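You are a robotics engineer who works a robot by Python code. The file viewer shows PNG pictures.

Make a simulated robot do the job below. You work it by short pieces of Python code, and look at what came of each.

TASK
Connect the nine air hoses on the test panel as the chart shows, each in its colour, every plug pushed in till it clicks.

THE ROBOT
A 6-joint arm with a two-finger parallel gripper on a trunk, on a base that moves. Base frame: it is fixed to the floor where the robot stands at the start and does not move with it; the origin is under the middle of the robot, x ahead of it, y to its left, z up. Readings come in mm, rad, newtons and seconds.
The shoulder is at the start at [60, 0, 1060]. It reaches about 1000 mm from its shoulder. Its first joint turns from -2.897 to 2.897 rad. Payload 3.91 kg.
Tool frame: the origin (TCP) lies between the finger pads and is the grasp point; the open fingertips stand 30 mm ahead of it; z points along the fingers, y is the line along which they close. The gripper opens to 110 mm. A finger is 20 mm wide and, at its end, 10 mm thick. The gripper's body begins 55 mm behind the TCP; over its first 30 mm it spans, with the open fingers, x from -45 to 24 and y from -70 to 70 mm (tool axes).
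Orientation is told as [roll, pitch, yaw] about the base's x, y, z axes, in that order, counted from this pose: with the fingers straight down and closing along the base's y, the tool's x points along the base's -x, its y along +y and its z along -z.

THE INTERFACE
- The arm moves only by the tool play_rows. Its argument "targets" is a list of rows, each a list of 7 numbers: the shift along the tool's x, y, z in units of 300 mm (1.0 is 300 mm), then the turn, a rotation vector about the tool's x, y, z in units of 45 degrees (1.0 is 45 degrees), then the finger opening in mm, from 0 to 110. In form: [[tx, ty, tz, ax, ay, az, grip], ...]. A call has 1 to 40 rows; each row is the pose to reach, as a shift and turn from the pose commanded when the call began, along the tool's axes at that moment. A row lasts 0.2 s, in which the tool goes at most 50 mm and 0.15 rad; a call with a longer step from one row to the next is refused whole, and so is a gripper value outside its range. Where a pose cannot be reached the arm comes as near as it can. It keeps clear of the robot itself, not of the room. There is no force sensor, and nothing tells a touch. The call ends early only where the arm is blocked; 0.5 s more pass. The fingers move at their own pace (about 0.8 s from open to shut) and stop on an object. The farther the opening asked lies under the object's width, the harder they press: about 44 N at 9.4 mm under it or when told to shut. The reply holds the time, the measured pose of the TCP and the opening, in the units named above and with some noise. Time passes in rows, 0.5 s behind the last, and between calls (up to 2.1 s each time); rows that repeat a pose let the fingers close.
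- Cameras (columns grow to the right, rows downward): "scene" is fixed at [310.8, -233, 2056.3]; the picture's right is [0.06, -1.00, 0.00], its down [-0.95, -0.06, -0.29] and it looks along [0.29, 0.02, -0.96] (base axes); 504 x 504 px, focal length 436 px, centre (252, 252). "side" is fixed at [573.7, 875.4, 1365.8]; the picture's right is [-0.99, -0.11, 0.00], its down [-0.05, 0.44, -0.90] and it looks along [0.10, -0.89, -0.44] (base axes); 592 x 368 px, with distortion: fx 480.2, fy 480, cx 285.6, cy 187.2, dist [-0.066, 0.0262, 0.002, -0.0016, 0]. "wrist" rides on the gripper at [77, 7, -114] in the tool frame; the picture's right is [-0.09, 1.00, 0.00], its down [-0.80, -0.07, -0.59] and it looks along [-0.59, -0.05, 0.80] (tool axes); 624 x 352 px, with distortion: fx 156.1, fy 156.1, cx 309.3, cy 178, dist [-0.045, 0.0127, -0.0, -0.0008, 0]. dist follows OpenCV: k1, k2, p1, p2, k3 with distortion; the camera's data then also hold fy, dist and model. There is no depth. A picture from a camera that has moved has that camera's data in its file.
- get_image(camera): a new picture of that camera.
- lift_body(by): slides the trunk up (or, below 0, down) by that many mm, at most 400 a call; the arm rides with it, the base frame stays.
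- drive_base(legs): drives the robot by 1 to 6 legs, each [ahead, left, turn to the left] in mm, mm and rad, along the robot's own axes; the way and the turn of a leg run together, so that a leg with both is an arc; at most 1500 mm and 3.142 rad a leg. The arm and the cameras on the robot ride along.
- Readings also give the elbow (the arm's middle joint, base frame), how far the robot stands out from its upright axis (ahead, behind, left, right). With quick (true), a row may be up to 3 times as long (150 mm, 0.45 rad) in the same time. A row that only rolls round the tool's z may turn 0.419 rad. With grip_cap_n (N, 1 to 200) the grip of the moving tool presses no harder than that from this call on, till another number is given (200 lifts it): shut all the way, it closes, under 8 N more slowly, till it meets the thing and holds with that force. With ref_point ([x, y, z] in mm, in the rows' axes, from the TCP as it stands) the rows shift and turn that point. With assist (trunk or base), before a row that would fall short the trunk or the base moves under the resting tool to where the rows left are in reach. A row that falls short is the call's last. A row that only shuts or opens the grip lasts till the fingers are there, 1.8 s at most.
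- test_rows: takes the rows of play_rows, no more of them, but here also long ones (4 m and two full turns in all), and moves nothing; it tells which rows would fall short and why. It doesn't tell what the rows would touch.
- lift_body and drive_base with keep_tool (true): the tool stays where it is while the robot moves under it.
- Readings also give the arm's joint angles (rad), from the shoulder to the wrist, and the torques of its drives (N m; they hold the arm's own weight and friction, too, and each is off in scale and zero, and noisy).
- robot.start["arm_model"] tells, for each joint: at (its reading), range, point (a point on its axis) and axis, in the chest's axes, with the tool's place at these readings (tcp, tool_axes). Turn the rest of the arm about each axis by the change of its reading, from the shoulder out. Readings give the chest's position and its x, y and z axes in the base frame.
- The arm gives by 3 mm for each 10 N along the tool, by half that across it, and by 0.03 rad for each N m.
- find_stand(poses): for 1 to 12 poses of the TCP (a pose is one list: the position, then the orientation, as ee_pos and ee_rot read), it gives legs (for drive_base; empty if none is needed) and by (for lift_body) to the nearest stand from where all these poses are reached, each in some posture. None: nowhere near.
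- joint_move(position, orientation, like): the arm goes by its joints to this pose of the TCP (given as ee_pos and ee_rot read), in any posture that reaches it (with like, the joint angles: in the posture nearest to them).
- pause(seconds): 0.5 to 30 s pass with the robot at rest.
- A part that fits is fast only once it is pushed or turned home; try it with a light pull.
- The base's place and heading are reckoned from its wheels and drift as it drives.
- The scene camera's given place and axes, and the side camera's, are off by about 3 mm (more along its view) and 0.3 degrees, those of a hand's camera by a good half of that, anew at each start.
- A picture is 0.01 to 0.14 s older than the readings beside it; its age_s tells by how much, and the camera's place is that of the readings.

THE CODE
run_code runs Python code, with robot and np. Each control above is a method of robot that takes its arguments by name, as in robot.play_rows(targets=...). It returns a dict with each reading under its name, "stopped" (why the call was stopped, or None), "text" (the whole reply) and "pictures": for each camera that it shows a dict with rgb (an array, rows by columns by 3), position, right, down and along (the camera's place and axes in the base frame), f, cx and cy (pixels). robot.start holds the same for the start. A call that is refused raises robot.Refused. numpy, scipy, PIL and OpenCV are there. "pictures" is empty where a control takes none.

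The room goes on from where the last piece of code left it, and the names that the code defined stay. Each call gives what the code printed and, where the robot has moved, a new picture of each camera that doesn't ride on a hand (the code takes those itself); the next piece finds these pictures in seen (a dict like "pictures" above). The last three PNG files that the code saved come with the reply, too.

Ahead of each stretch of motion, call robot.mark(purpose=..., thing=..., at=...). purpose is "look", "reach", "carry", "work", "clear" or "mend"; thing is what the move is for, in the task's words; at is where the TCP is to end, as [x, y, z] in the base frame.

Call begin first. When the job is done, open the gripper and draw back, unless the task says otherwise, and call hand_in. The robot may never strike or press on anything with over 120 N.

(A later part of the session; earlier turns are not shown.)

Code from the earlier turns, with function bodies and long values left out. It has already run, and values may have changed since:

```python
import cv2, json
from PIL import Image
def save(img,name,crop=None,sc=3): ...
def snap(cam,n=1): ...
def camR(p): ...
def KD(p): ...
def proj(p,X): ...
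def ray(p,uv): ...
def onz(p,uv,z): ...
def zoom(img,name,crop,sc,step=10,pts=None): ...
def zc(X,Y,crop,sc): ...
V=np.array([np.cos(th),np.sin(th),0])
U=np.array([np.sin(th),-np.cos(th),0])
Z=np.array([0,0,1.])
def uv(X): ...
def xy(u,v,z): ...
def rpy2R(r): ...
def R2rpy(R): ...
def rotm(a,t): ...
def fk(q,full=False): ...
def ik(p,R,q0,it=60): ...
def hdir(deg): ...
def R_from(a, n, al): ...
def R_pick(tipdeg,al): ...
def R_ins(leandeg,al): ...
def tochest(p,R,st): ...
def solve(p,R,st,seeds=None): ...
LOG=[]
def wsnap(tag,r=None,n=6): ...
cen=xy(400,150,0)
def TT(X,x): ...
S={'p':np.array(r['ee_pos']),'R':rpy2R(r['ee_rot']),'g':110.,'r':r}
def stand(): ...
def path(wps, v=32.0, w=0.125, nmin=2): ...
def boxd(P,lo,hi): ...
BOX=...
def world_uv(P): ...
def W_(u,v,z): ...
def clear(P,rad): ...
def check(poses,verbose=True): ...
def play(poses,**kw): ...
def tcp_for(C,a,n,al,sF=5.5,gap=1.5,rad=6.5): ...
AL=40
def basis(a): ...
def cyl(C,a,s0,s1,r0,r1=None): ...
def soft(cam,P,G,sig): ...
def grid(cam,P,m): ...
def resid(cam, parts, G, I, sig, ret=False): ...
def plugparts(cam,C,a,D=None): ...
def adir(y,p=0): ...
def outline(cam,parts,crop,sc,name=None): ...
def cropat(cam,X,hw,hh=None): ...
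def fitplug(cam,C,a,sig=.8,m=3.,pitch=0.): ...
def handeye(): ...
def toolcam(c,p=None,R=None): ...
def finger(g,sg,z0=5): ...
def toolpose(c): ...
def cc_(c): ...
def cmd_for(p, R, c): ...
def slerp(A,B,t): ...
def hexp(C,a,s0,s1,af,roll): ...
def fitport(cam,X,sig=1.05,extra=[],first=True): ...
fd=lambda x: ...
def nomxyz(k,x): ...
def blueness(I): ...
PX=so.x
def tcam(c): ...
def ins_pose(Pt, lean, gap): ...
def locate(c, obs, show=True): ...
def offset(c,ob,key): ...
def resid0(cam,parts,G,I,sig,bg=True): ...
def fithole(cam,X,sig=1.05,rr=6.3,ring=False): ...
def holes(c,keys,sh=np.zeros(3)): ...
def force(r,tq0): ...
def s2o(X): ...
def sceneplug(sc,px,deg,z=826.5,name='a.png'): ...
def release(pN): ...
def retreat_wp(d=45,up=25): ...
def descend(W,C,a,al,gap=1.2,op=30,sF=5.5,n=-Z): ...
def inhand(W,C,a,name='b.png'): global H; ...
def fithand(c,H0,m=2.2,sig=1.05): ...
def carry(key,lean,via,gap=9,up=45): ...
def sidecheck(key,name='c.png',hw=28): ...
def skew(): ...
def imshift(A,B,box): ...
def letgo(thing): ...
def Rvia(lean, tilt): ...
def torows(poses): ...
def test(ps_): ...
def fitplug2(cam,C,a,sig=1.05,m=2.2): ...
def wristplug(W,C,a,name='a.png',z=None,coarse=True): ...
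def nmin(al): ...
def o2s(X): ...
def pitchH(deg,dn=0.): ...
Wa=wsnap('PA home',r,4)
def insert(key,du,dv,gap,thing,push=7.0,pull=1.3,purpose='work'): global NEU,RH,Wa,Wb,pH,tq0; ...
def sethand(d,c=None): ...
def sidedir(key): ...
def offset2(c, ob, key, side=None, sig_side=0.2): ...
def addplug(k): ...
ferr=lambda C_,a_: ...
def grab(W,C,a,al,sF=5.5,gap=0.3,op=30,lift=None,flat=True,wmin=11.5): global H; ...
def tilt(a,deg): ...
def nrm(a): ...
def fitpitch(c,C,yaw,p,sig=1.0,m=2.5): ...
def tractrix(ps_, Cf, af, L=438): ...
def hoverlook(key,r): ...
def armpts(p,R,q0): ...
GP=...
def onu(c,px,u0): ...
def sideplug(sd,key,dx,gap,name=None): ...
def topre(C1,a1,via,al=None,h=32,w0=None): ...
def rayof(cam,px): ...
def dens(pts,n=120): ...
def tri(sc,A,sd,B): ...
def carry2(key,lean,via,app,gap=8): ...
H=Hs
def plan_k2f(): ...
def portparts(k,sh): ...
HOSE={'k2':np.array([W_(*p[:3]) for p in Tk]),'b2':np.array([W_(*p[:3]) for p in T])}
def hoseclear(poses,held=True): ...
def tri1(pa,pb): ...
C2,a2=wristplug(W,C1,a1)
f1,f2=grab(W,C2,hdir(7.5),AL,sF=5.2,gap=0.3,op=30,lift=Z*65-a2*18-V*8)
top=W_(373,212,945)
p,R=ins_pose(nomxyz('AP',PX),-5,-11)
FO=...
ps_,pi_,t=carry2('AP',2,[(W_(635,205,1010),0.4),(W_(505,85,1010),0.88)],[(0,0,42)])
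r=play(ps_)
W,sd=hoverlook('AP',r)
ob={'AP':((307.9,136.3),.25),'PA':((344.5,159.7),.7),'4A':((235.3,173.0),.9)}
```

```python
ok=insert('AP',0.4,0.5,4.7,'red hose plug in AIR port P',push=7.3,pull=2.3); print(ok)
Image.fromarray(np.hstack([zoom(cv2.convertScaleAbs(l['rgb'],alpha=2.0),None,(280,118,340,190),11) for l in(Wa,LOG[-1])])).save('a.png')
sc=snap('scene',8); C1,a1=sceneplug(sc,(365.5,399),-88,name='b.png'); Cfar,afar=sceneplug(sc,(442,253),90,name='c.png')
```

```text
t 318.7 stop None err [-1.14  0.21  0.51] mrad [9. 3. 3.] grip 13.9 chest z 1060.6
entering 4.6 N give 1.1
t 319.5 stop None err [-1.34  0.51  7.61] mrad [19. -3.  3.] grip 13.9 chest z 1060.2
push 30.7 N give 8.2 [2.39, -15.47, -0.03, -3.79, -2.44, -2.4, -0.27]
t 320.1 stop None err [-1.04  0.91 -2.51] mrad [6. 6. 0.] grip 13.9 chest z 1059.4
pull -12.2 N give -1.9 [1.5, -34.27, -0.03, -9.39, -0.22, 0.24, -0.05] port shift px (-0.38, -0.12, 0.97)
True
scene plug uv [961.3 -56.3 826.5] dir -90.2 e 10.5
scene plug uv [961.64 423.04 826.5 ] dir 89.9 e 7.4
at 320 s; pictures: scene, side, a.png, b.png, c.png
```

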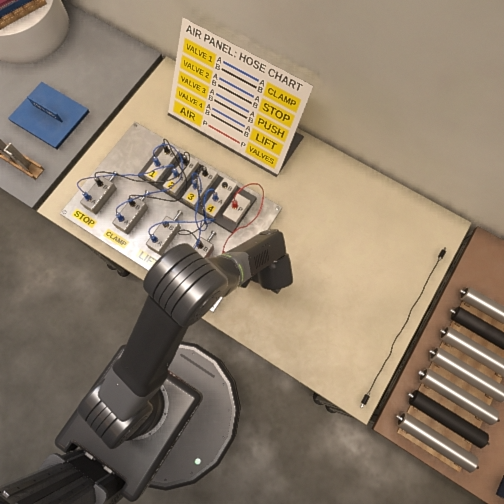

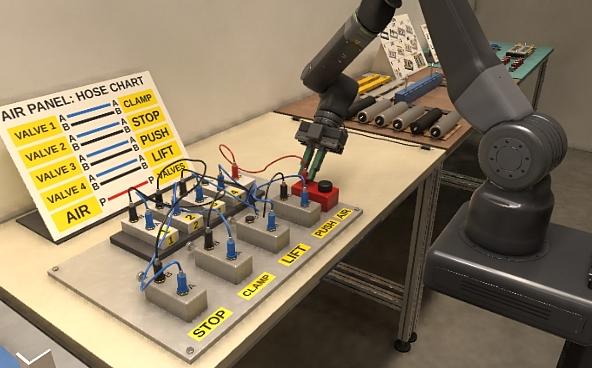

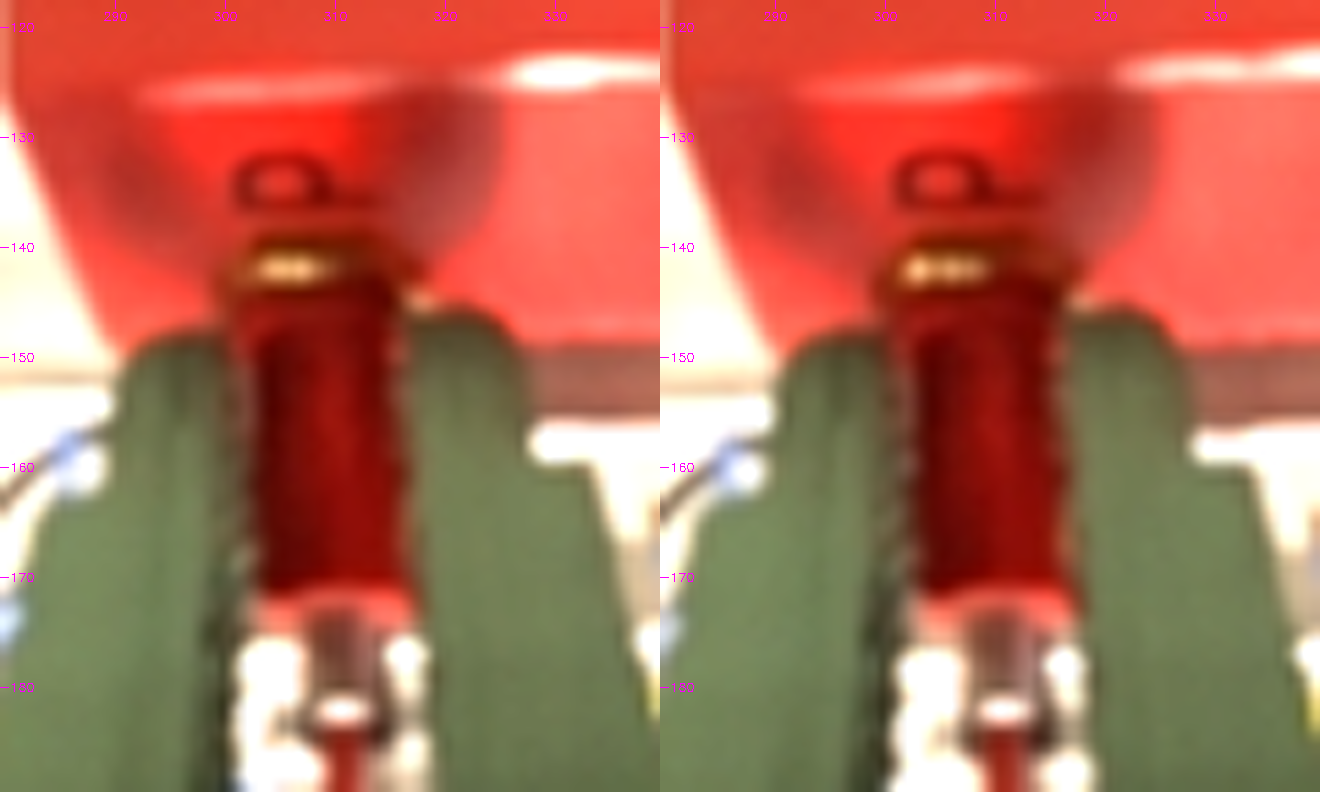

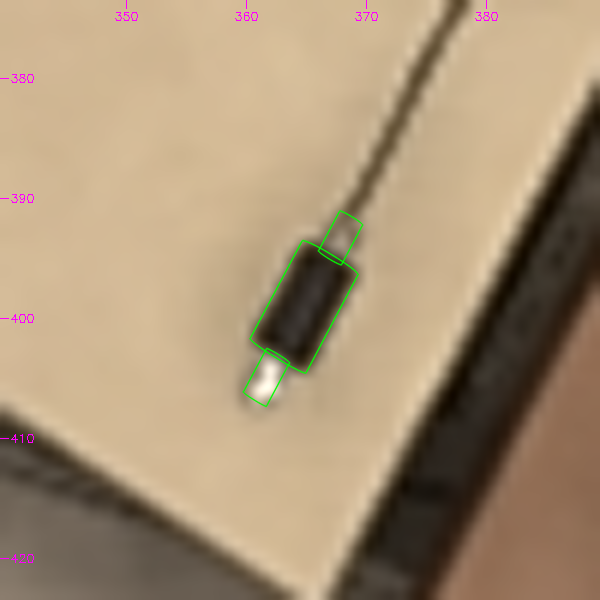

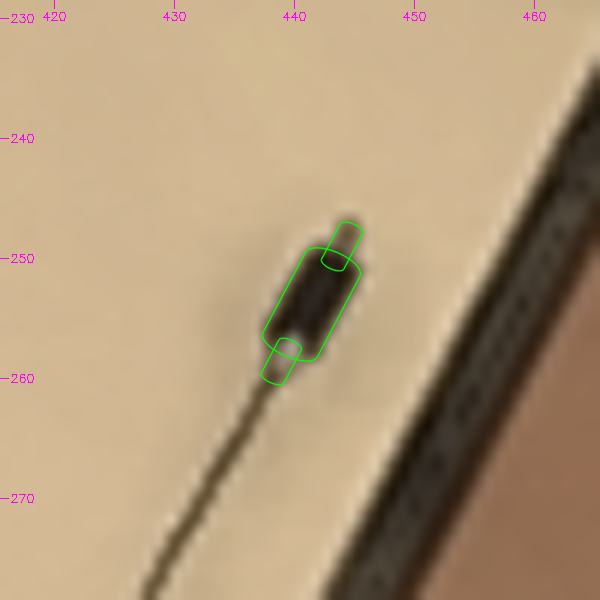

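```python
addplug('AP')
letgo('red hose plug in AIR port P')
print([world_uv(s2o(onz(sc,px,860)))[0].round().tolist() for px in((398,419),(409,397),(419,374),(438,333),(460,292))])
BOX['rollers']=([1062,-110,0],[1500,400,900])
ps_,pg,ok=topre(C1,a1,[(W_(720,20,1000),0.5)],w0=retreat_wp(40,30)); w,mm,q=check(ps_)
p,R=tcp_for(C1,a1,-Z,AL,gap=0.3); q,A=armpts(p,R,q); print(clear(GP@R.T+p,0),clear(A,55),q.round(2))
```

```text
t 321.2 stop None err [-1.64 -1.09 -1.31] mrad [-2. -1.  3.] grip 32.1 chest z 1060.5
[[1052.0, -55.0, 858.0], [1052.0, 9.0, 858.0], [1048.0, 75.0, 858.0], [1044.0, 200.0, 858.0], [1047.0, 337.0, 858.0]]
rows 23 clear (29.7, 'hand', 'rollers', 22) jointmargin 0.19 maxdq 0.14 min|q5| 1.12 q [ 0.69  1.36  0.71 -0.52  1.78 -0.61]
every row is in reach
rows 23 clear (29.7, 'hand', 'rollers', 22) jointmargin 0.19 maxdq 0.14 min|q5| 1.12 q [ 0.69  1.36  0.71 -0.52  1.78 -0.61]
(np.float64(29.343968948330826), 'table') (np.float64(48.70991958396327), 'rollers') [ 0.7   1.4   0.73 -0.52  1.73 -0.58]
at 321 s; pictures: scene, side
```

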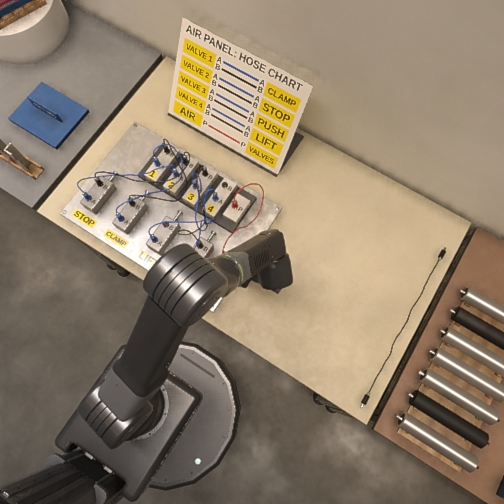

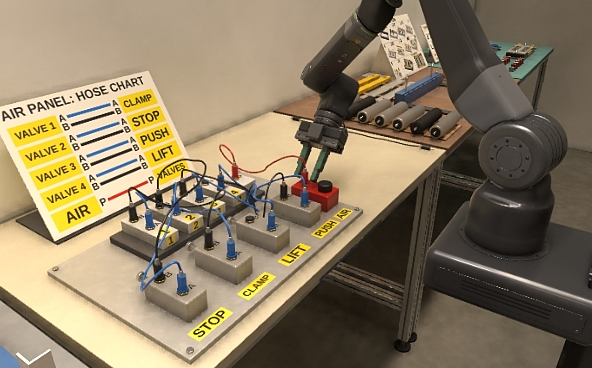

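```python
sc=snap('scene',8); sd=snap('side',8)
zoom(sc['rgb'],'b.png',(350,330,470,440),8); zoom(sd['rgb'],'c.png',(370,100,460,160),12)
print(tri1((399,419.5),(435,132)),tri1((409.5,397),(416,128.5)),tri1((419.5,374.5),(397,125)))
```

```text
(array([1059.,  -53.,  845.]), np.float64(3.3)) (array([1057.,   12.,  844.]), np.float64(2.4)) (array([1054.,   78.,  844.]), np.float64(2.3))
at 321 s; pictures: b.png, c.png
```

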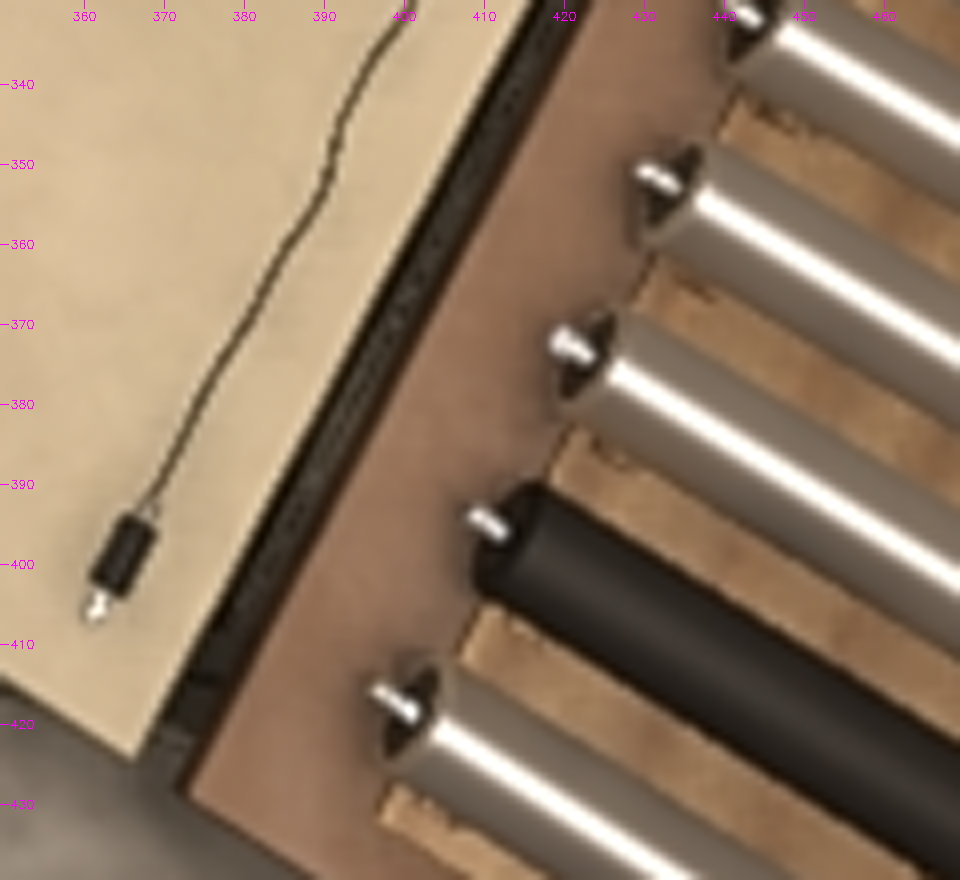

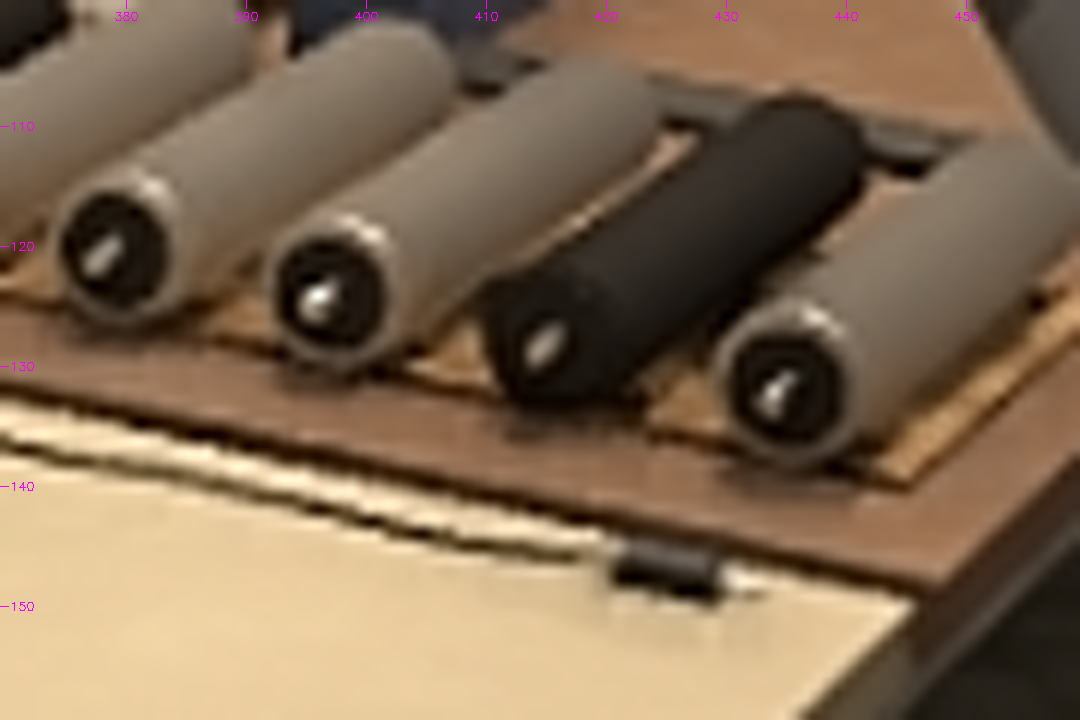

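```python
assert ok
robot.mark(purpose='reach',thing='near plug of the last black hose',at=pg.round().tolist())
r=play(ps_); W=wsnap('k4n pre',r); C2,a2=wristplug(W,C1,a1)
sd=snap('side',8); zoom(sd['rgb'],'c.png',(170,125,340,255),8); sc=snap('scene',8); zoom(sc['rgb'],'b.png',(120,150,280,290),8);
```

```text
t 326.4 stop None err [-1.11 -2.15 -0.94] mrad [ 2. -1.  1.] grip 30.1 chest z 1059.8
wrist plug [961.46 -55.48 824.4 ] moved [-0.36  3.18  0.  ] dir -89.6 (was -90.0) e 16.0
cam-cmd [-0.22 -0.53  1.38] ee-cmd [-1.11 -2.15 -0.94]
at 326 s; pictures: scene, side, a.png, c.png, b.png
```

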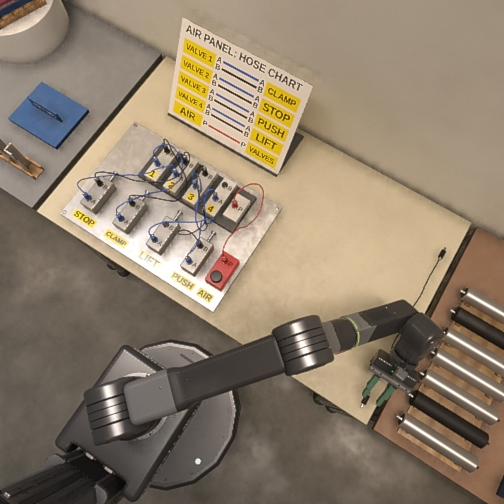

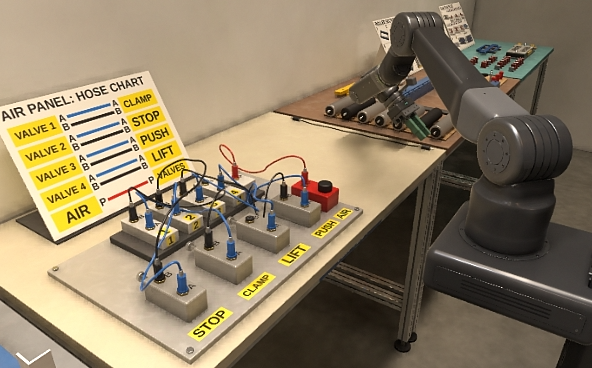

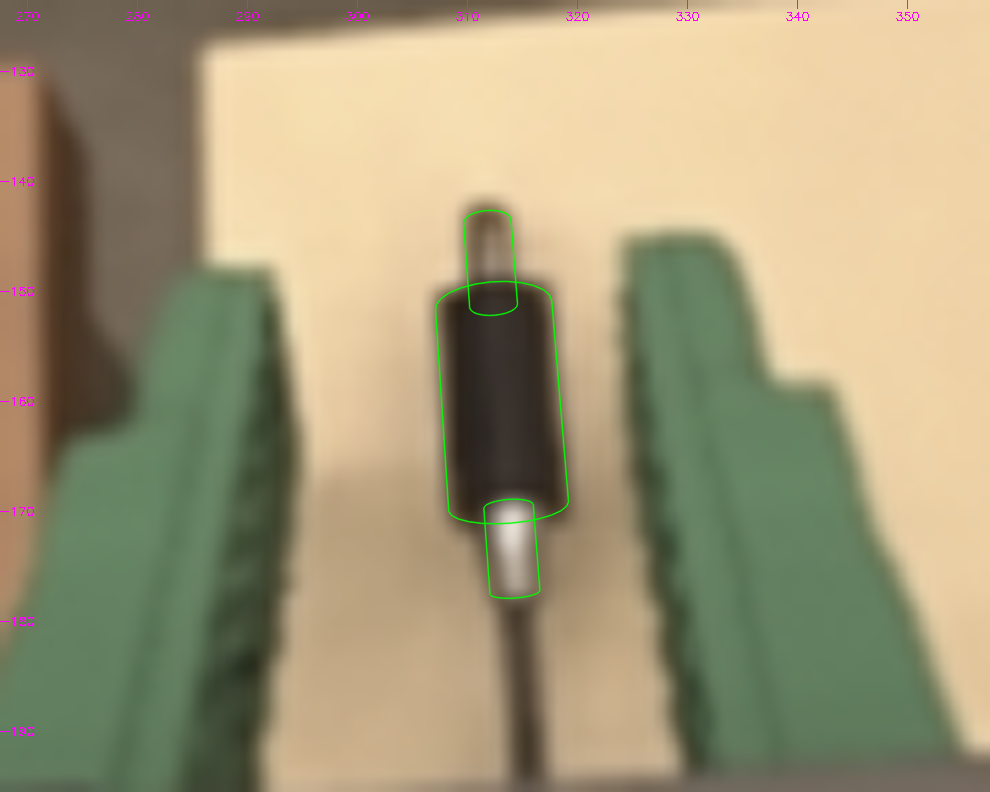

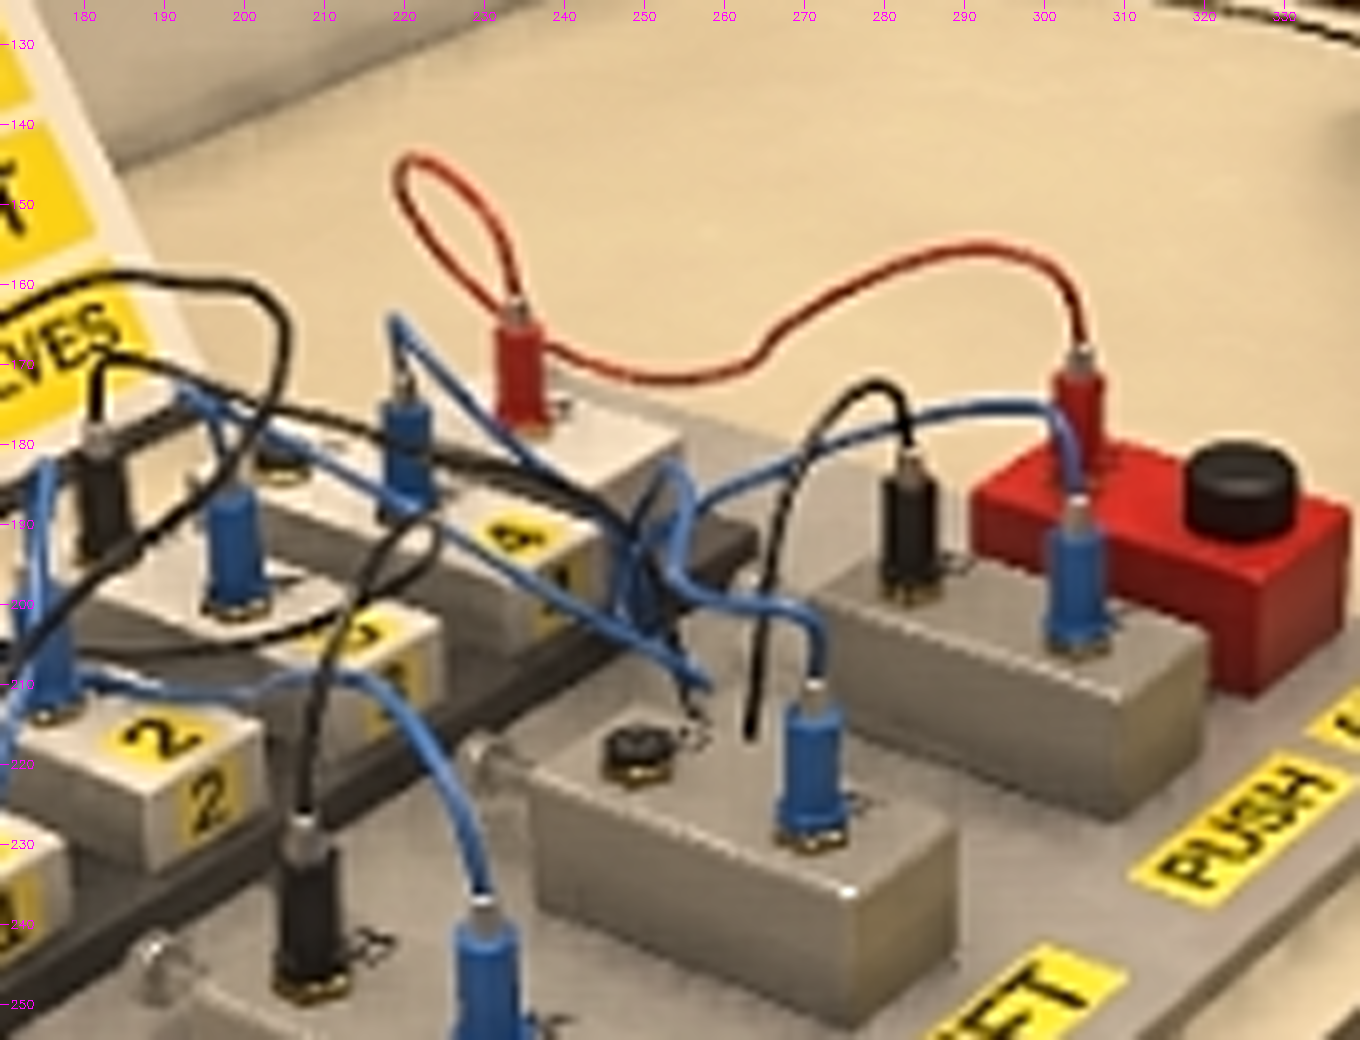

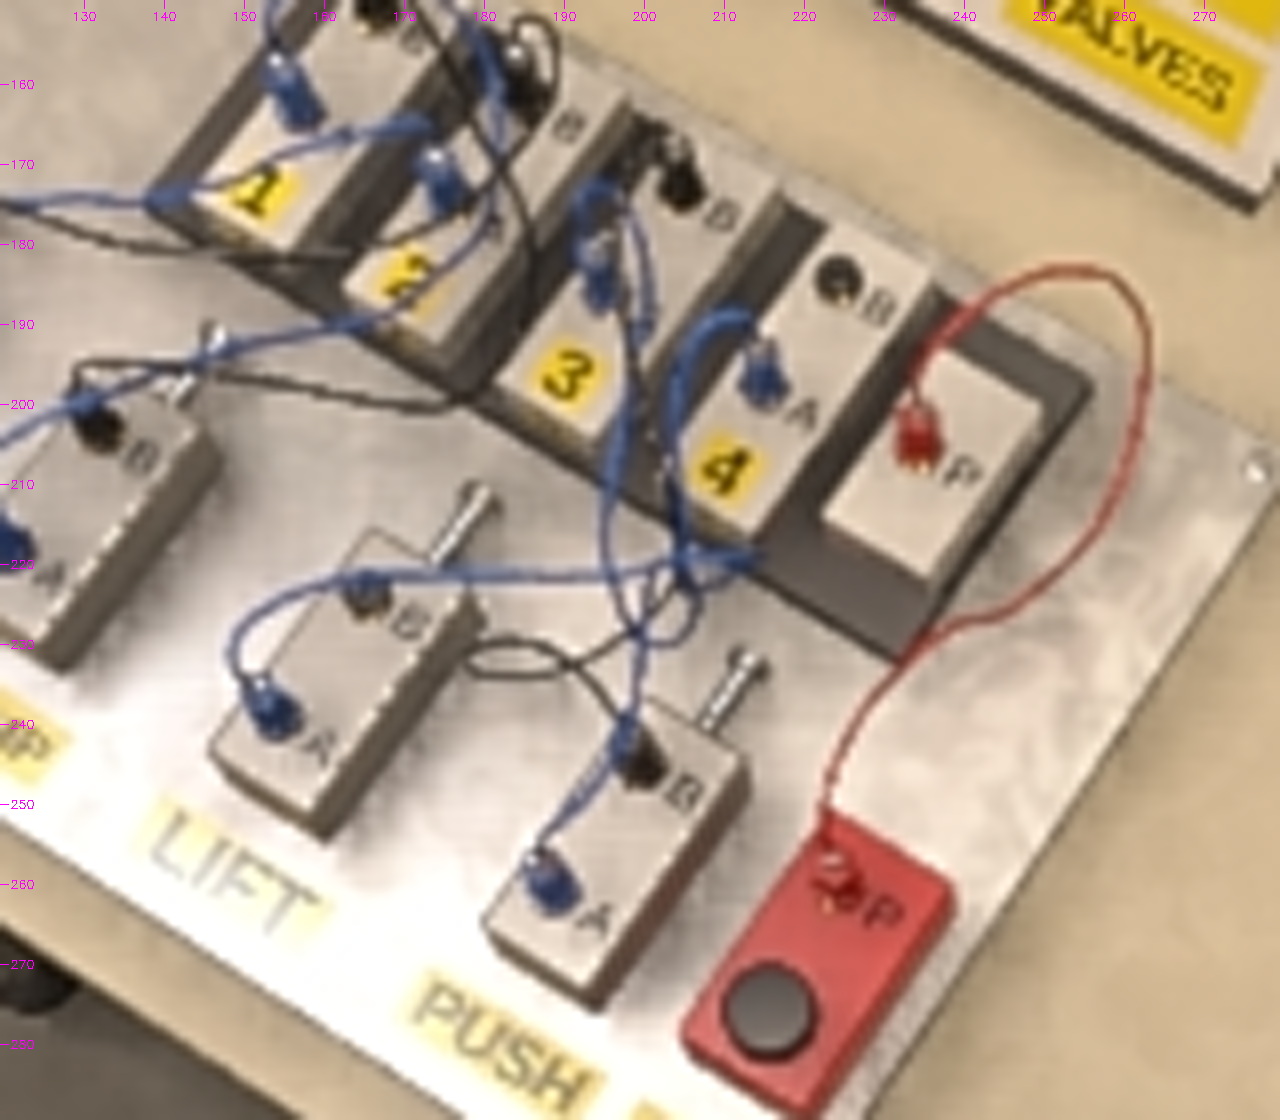

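```python
Tr=tri(sc,[(234,199),(235,194),(241,187),(250,183.3),(258,184.5),(262.7,192),(261.5,205),(255,218),(246,226),(238,228),(230,235),(224,245),(222.7,253),(223.7,256)],sd,[(234,162),(232.5,154),(227,146.5),(221,144),(219,148),(224,157),(233,164),(242,170),(253,172),(263,170),(268,165),(279,158.5),(291,155.3),(301,158),(304.7,167)])
T1=tri(sc,[(151,235),(148.3,230),(151,225),(160,221.7),(175,221.3),(195,221),(208,219.5),(214,219.3)],sd,[(271.5,209),(271.5,203),(268,200.5),(260,199.7),(254.5,197),(255,190),(255,184),(252.5,182)])
Tk3=tri(sc,[(184,156),(184,152.5),(187,152),(189.3,156),(187,165),(178,175),(165,181),(148,182),(130,180),(115,174),(103,171),(95,173),(95,177)],sd,[(157.3,188),(158,177),(164,167),(176,160),(188,159),(200,160.3),(205,165),(202.5,175),(194,186),(180,198),(168,214),(159,233),(156,250),(156.5,257)])
for nm,TT in(('red',Tr),('b1',T1),('k3',Tk3)): HOSE[nm]=np.array([W_(*p[:3]) for p in TT]); print(nm); print(TT[::12].round())
f1,f2=grab(W,C2,a2,AL,sF=5.3,gap=0.3,op=30,lift=Z*60-V*4-U*10)
H0={k:v.copy() for k,v in H.items()}; sethand(f1); print(world_uv(S['p'])); H['C']=H['C']-H['a']*0.6
```

```text
Traceback (most recent call last):
  File "code165", line 4, in <module>
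    for nm,TT in(('red',Tr),('b1',T1),('k3',Tk3)): HOSE[nm]=np.array([W_(*p[:3]) for p in TT]); print(nm); print(TT[::12].round())
                                                                      ~~^^^^^^^^
  File "code9", line 40, in W_
    def W_(u,v,z): return TT(xy(u,v,z),XF)
                          ~~^^^^^^^^^^^^^^
TypeError: 'numpy.ndarray' object is not callable
at 326 s; pictures: none, as the robot has not moved
```

```python
def TT(X,x): return (np.array(X)-cen)@rotm(Z,x[3]).T+cen+x[:3]
print(W_(498,138,830),'(was [680.93 -228.63 832])'); assert np.allclose(W_(498,138,830),[680.93,-228.63,832],atol=.02)
for nm,tr_ in(('red',Tr),('b1',T1),('k3',Tk3)): HOSE[nm]=np.array([W_(*p_[:3]) for p_ in tr_]); print(nm); print(tr_[::12].round())
f1,f2=grab(W,C2,a2,AL,sF=5.3,gap=0.3,op=30,lift=Z*60-V*4-U*10)
H0={k:v.copy() for k,v in H.items()}; sethand(f1); print(world_uv(S['p'])); H['C']=H['C']-H['a']*0.6
```

```text
[ 680.93 -228.63  832.  ] (was [680.93 -228.63 832])
red
[[373. 214. 918.   3.]
 [374. 225. 946.   0.]
 [384. 259. 946.   0.]
 [406. 288. 919.   0.]
 [428. 282. 883.   1.]
 [439. 257. 863.   1.]
 [443. 218. 861.   1.]
 [438. 177. 878.   0.]
 [425. 139. 911.   0.]
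 [426. 107. 934.   1.]
 [434.  71. 942.   1.]
 [442.  57. 919.   2.]]
b1
[[237.   1. 916.   2.]
 [239.  -0. 925.   0.]
 [236.   1. 932.   0.]
 [229.   7. 936.   1.]
 [227.  14. 935.   0.]
 [228.  26. 933.   0.]
 [237.  40. 930.   0.]
 [249.  49. 931.   0.]
 [265.  61. 928.   0.]
 [281.  74. 923.   0.]
 [297.  87. 918.   0.]
 [313. 100. 912.   0.]
 [327. 115. 905.   0.]
 [341. 130. 896.   1.]]
k3
[[172. 254. 919.   2.]
 [190. 253. 951.   0.]
 [214. 232. 970.   1.]
 [225. 193. 977.   0.]
 [218. 157. 982.   0.]
 [196. 132. 980.   0.]
 [170. 111. 983.   0.]
 [141.  94. 986.   0.]
 [107.  84. 983.   0.]
 [ 73.  82. 975.   0.]
 [ 42.  79. 963.   4.]
 [  9.  60. 953.   2.]
 [ -0.  56. 924.   2.]]
rows 3 clear (29.1, 'hand', 'table', 2) jointmargin 0.27 maxdq 0.06 min|q5| 1.71 q [ 0.7   1.38  0.77 -0.52  1.71 -0.58]
t 327.4 stop None err [-1.44 -2.69  0.61] mrad [4. 2. 1.] grip 30.4 chest z 1059.9
t 328.2 stop None err [ 1.06 -0.79  0.01] mrad [3. 2. 1.] grip 14.1 chest z 1059.8
n raw 20.4 min 19.6 s 17.7 [0.16, -38.4, -0.07, -7.58, -0.71, 0.45, -0.04]
t 329.5 stop None err [-0.17 -0.38 -1.29] mrad [ 5.  1. -1.] grip 14.1 chest z 1059.8
tip fit closed (array([-0.4 ,  0.11]), np.float64(12.550537238281922)) lifted (array([ 0.09, -0.73]), np.float64(18.60250946730171))
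tip y -0.60 rear y 0.03 skew -0.8 deg {'a': array([ 0.64, -0.01,  0.77]), 'C': array([-4.22, -0.31, 26.71])}
[[950.8  -41.82 905.  ]]
at 330 s; pictures: scene, side, a.png
```

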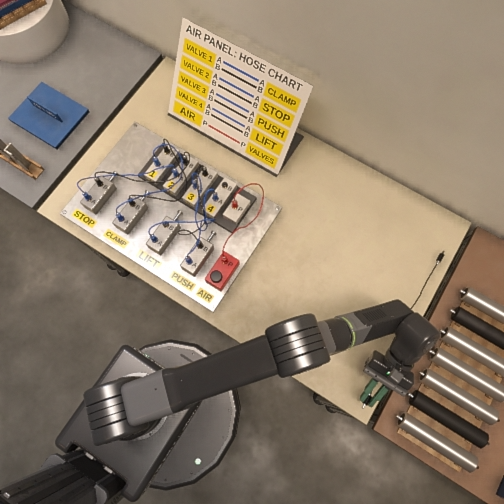

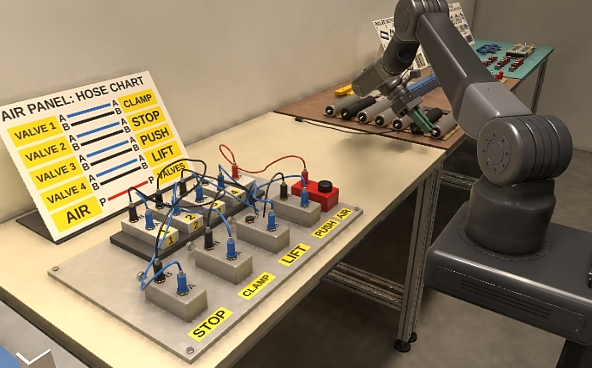

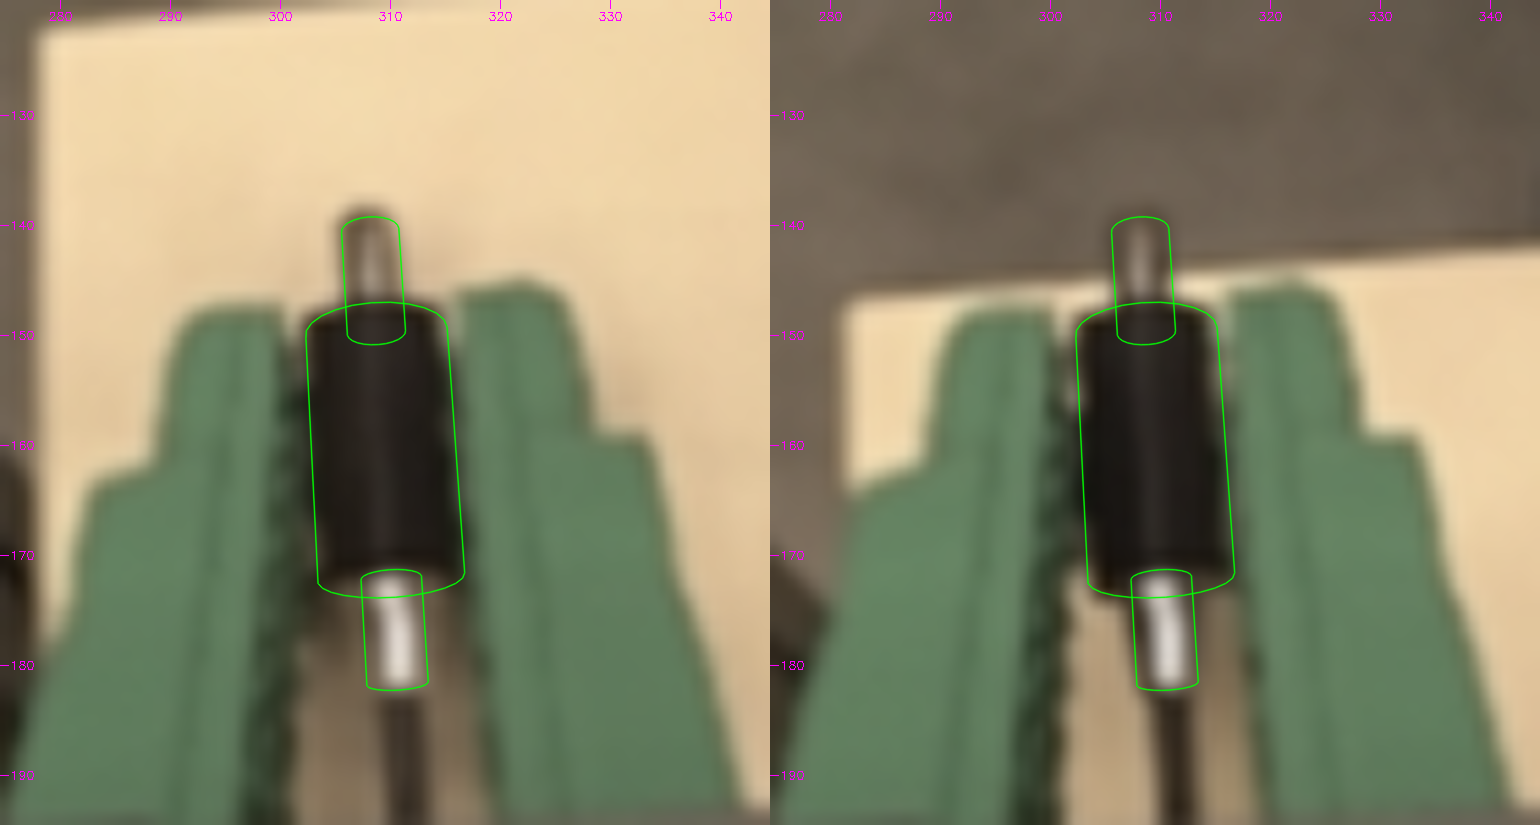

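```python
sc=snap('scene',8); Cfar,afar=sceneplug(sc,(440,257),90,name=None)
for lean in(-15,-5):
    ps_,pi_,t=carry2('4B',lean,[(W_(810,45,995),0.28),(W_(560,175,1040),0.72),(W_(385,235,1025),0.97)],[(4,0,55)])
    print(tractrix(ps_,Cfar,afar,L=400).round()[-1],len(ps_))
    p,R=ins_pose(nomxyz('4B',PX),lean,-11); print(clear(GP@R.T+p,0),'fingers-4A',boxd(world_uv(FO@R.T+p),*BOX['p4A']).min()); hoseclear(ps_+[(p,R,0)])
```

```text
scene plug uv [961.65 410.68 826.5 ] dir 89.4 e 8.4
rows 26 clear (28.0, 'hand', 'pVP', 25) jointmargin 0.27 maxdq 0.07 min|q5| 0.99 q [-0.08  0.98  1.09  0.81  0.99 -1.65]
every row is in reach
[681. 259.   4.  21.] 26
(np.float64(8.950343027416466), 'pVP') fingers-4A 5.98971941444978
('k2', 'hand') (98, 26, [221.0, 178.0, 877.0])
('k2', 'arm') (185, 26, [236.0, 133.0, 902.0])
('b2', 'hand') (114, 26, [189.0, 206.0, 886.0])
('b2', 'arm') (215, 26, [191.0, 200.0, 885.0])
('b3', 'hand') (131, 24, [174.0, 199.0, 925.0])
('b3', 'arm') (207, 26, [173.0, 193.0, 951.0])
('red', 'hand') (3, 26, [394.0, 275.0, 936.0])
('red', 'arm') (31, 26, [376.0, 236.0, 949.0])
('b1', 'hand') (54, 26, [352.0, 140.0, 890.0])
('b1', 'arm') (116, 26, [352.0, 140.0, 890.0])
('k3', 'hand') (87, 23, [222.0, 212.0, 974.0])
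('k3', 'arm') (150, 26, [224.0, 203.0, 976.0])
rows 26 clear (28.1, 'hand', 'pVP', 25) jointmargin 0.27 maxdq 0.07 min|q5| 1.14 q [-0.08  1.02  1.    0.77  1.14 -1.74]
every row is in reach
[681. 256.   4.  21.] 26
(np.float64(9.091417046530069), 'pVP') fingers-4A 8.880654719799992
('k2', 'hand') (99, 26, [221.0, 178.0, 877.0])
('k2', 'arm') (195, 26, [236.0, 136.0, 899.0])
('b2', 'hand') (117, 26, [190.0, 203.0, 885.0])
('b2', 'arm') (220, 26, [189.0, 206.0, 886.0])
('b3', 'hand') (134, 24, [174.0, 199.0, 925.0])
('b3', 'arm') (213, 26, [173.0, 193.0, 951.0])
('red', 'hand') (4, 26, [374.0, 225.0, 946.0])
('red', 'arm') (30, 26, [380.0, 250.0, 948.0])
('b1', 'hand') (64, 26, [352.0, 140.0, 890.0])
('b1', 'arm') (128, 26, [352.0, 140.0, 890.0])
('k3', 'hand') (89, 23, [222.0, 212.0, 974.0])
('k3', 'arm') (156, 26, [224.0, 203.0, 976.0])
at 330 s; pictures: scene, side
```

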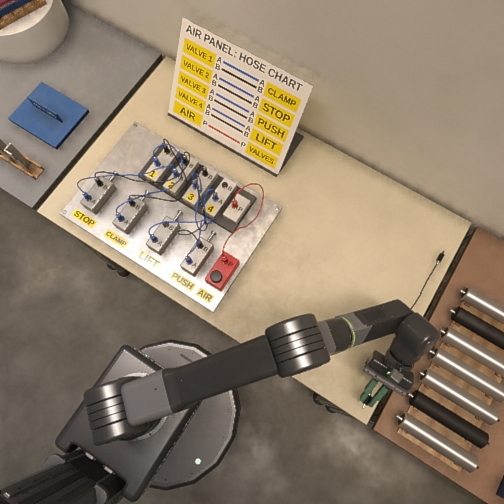

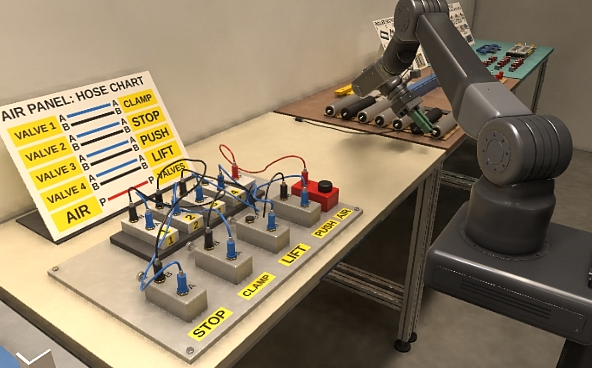

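```python
ps_,pi_,t=carry2('4B',-15,[(W_(820,95,990),0.28),(W_(570,225,1035),0.72),(W_(390,248,1025),0.97)],[(4,2,55)])
print(tractrix(ps_,Cfar,afar,L=410).round()[-1],len(ps_)); w,mm,q=check(ps_); assert 'every row' in t and w[0]>20
robot.mark(purpose='carry',thing='black hose plug to VALVE 4 port B',at=pi_.round().tolist())
r=play(ps_); W,sd=hoverlook('4B',r); sc=snap('scene',8); zoom(sc['rgb'],'a.png',(170,120,400,300),6);
```

```text
rows 27 clear (28.0, 'hand', 'pVP', 26) jointmargin 0.26 maxdq 0.08 min|q5| 0.99 q [-0.08  0.98  1.09  0.81  0.99 -1.65]
every row is in reach
[690. 296.   8.  20.] 27
rows 27 clear (28.0, 'hand', 'pVP', 26) jointmargin 0.26 maxdq 0.08 min|q5| 0.99 q [-0.08  0.98  1.09  0.81  0.99 -1.65]
t 336.0 stop None err [-0.   -0.78  0.35] mrad [-0.  1.  1.] grip 14.1 chest z 1061.1
at 336 s; pictures: scene, side, b.png, c.png, a.png
```

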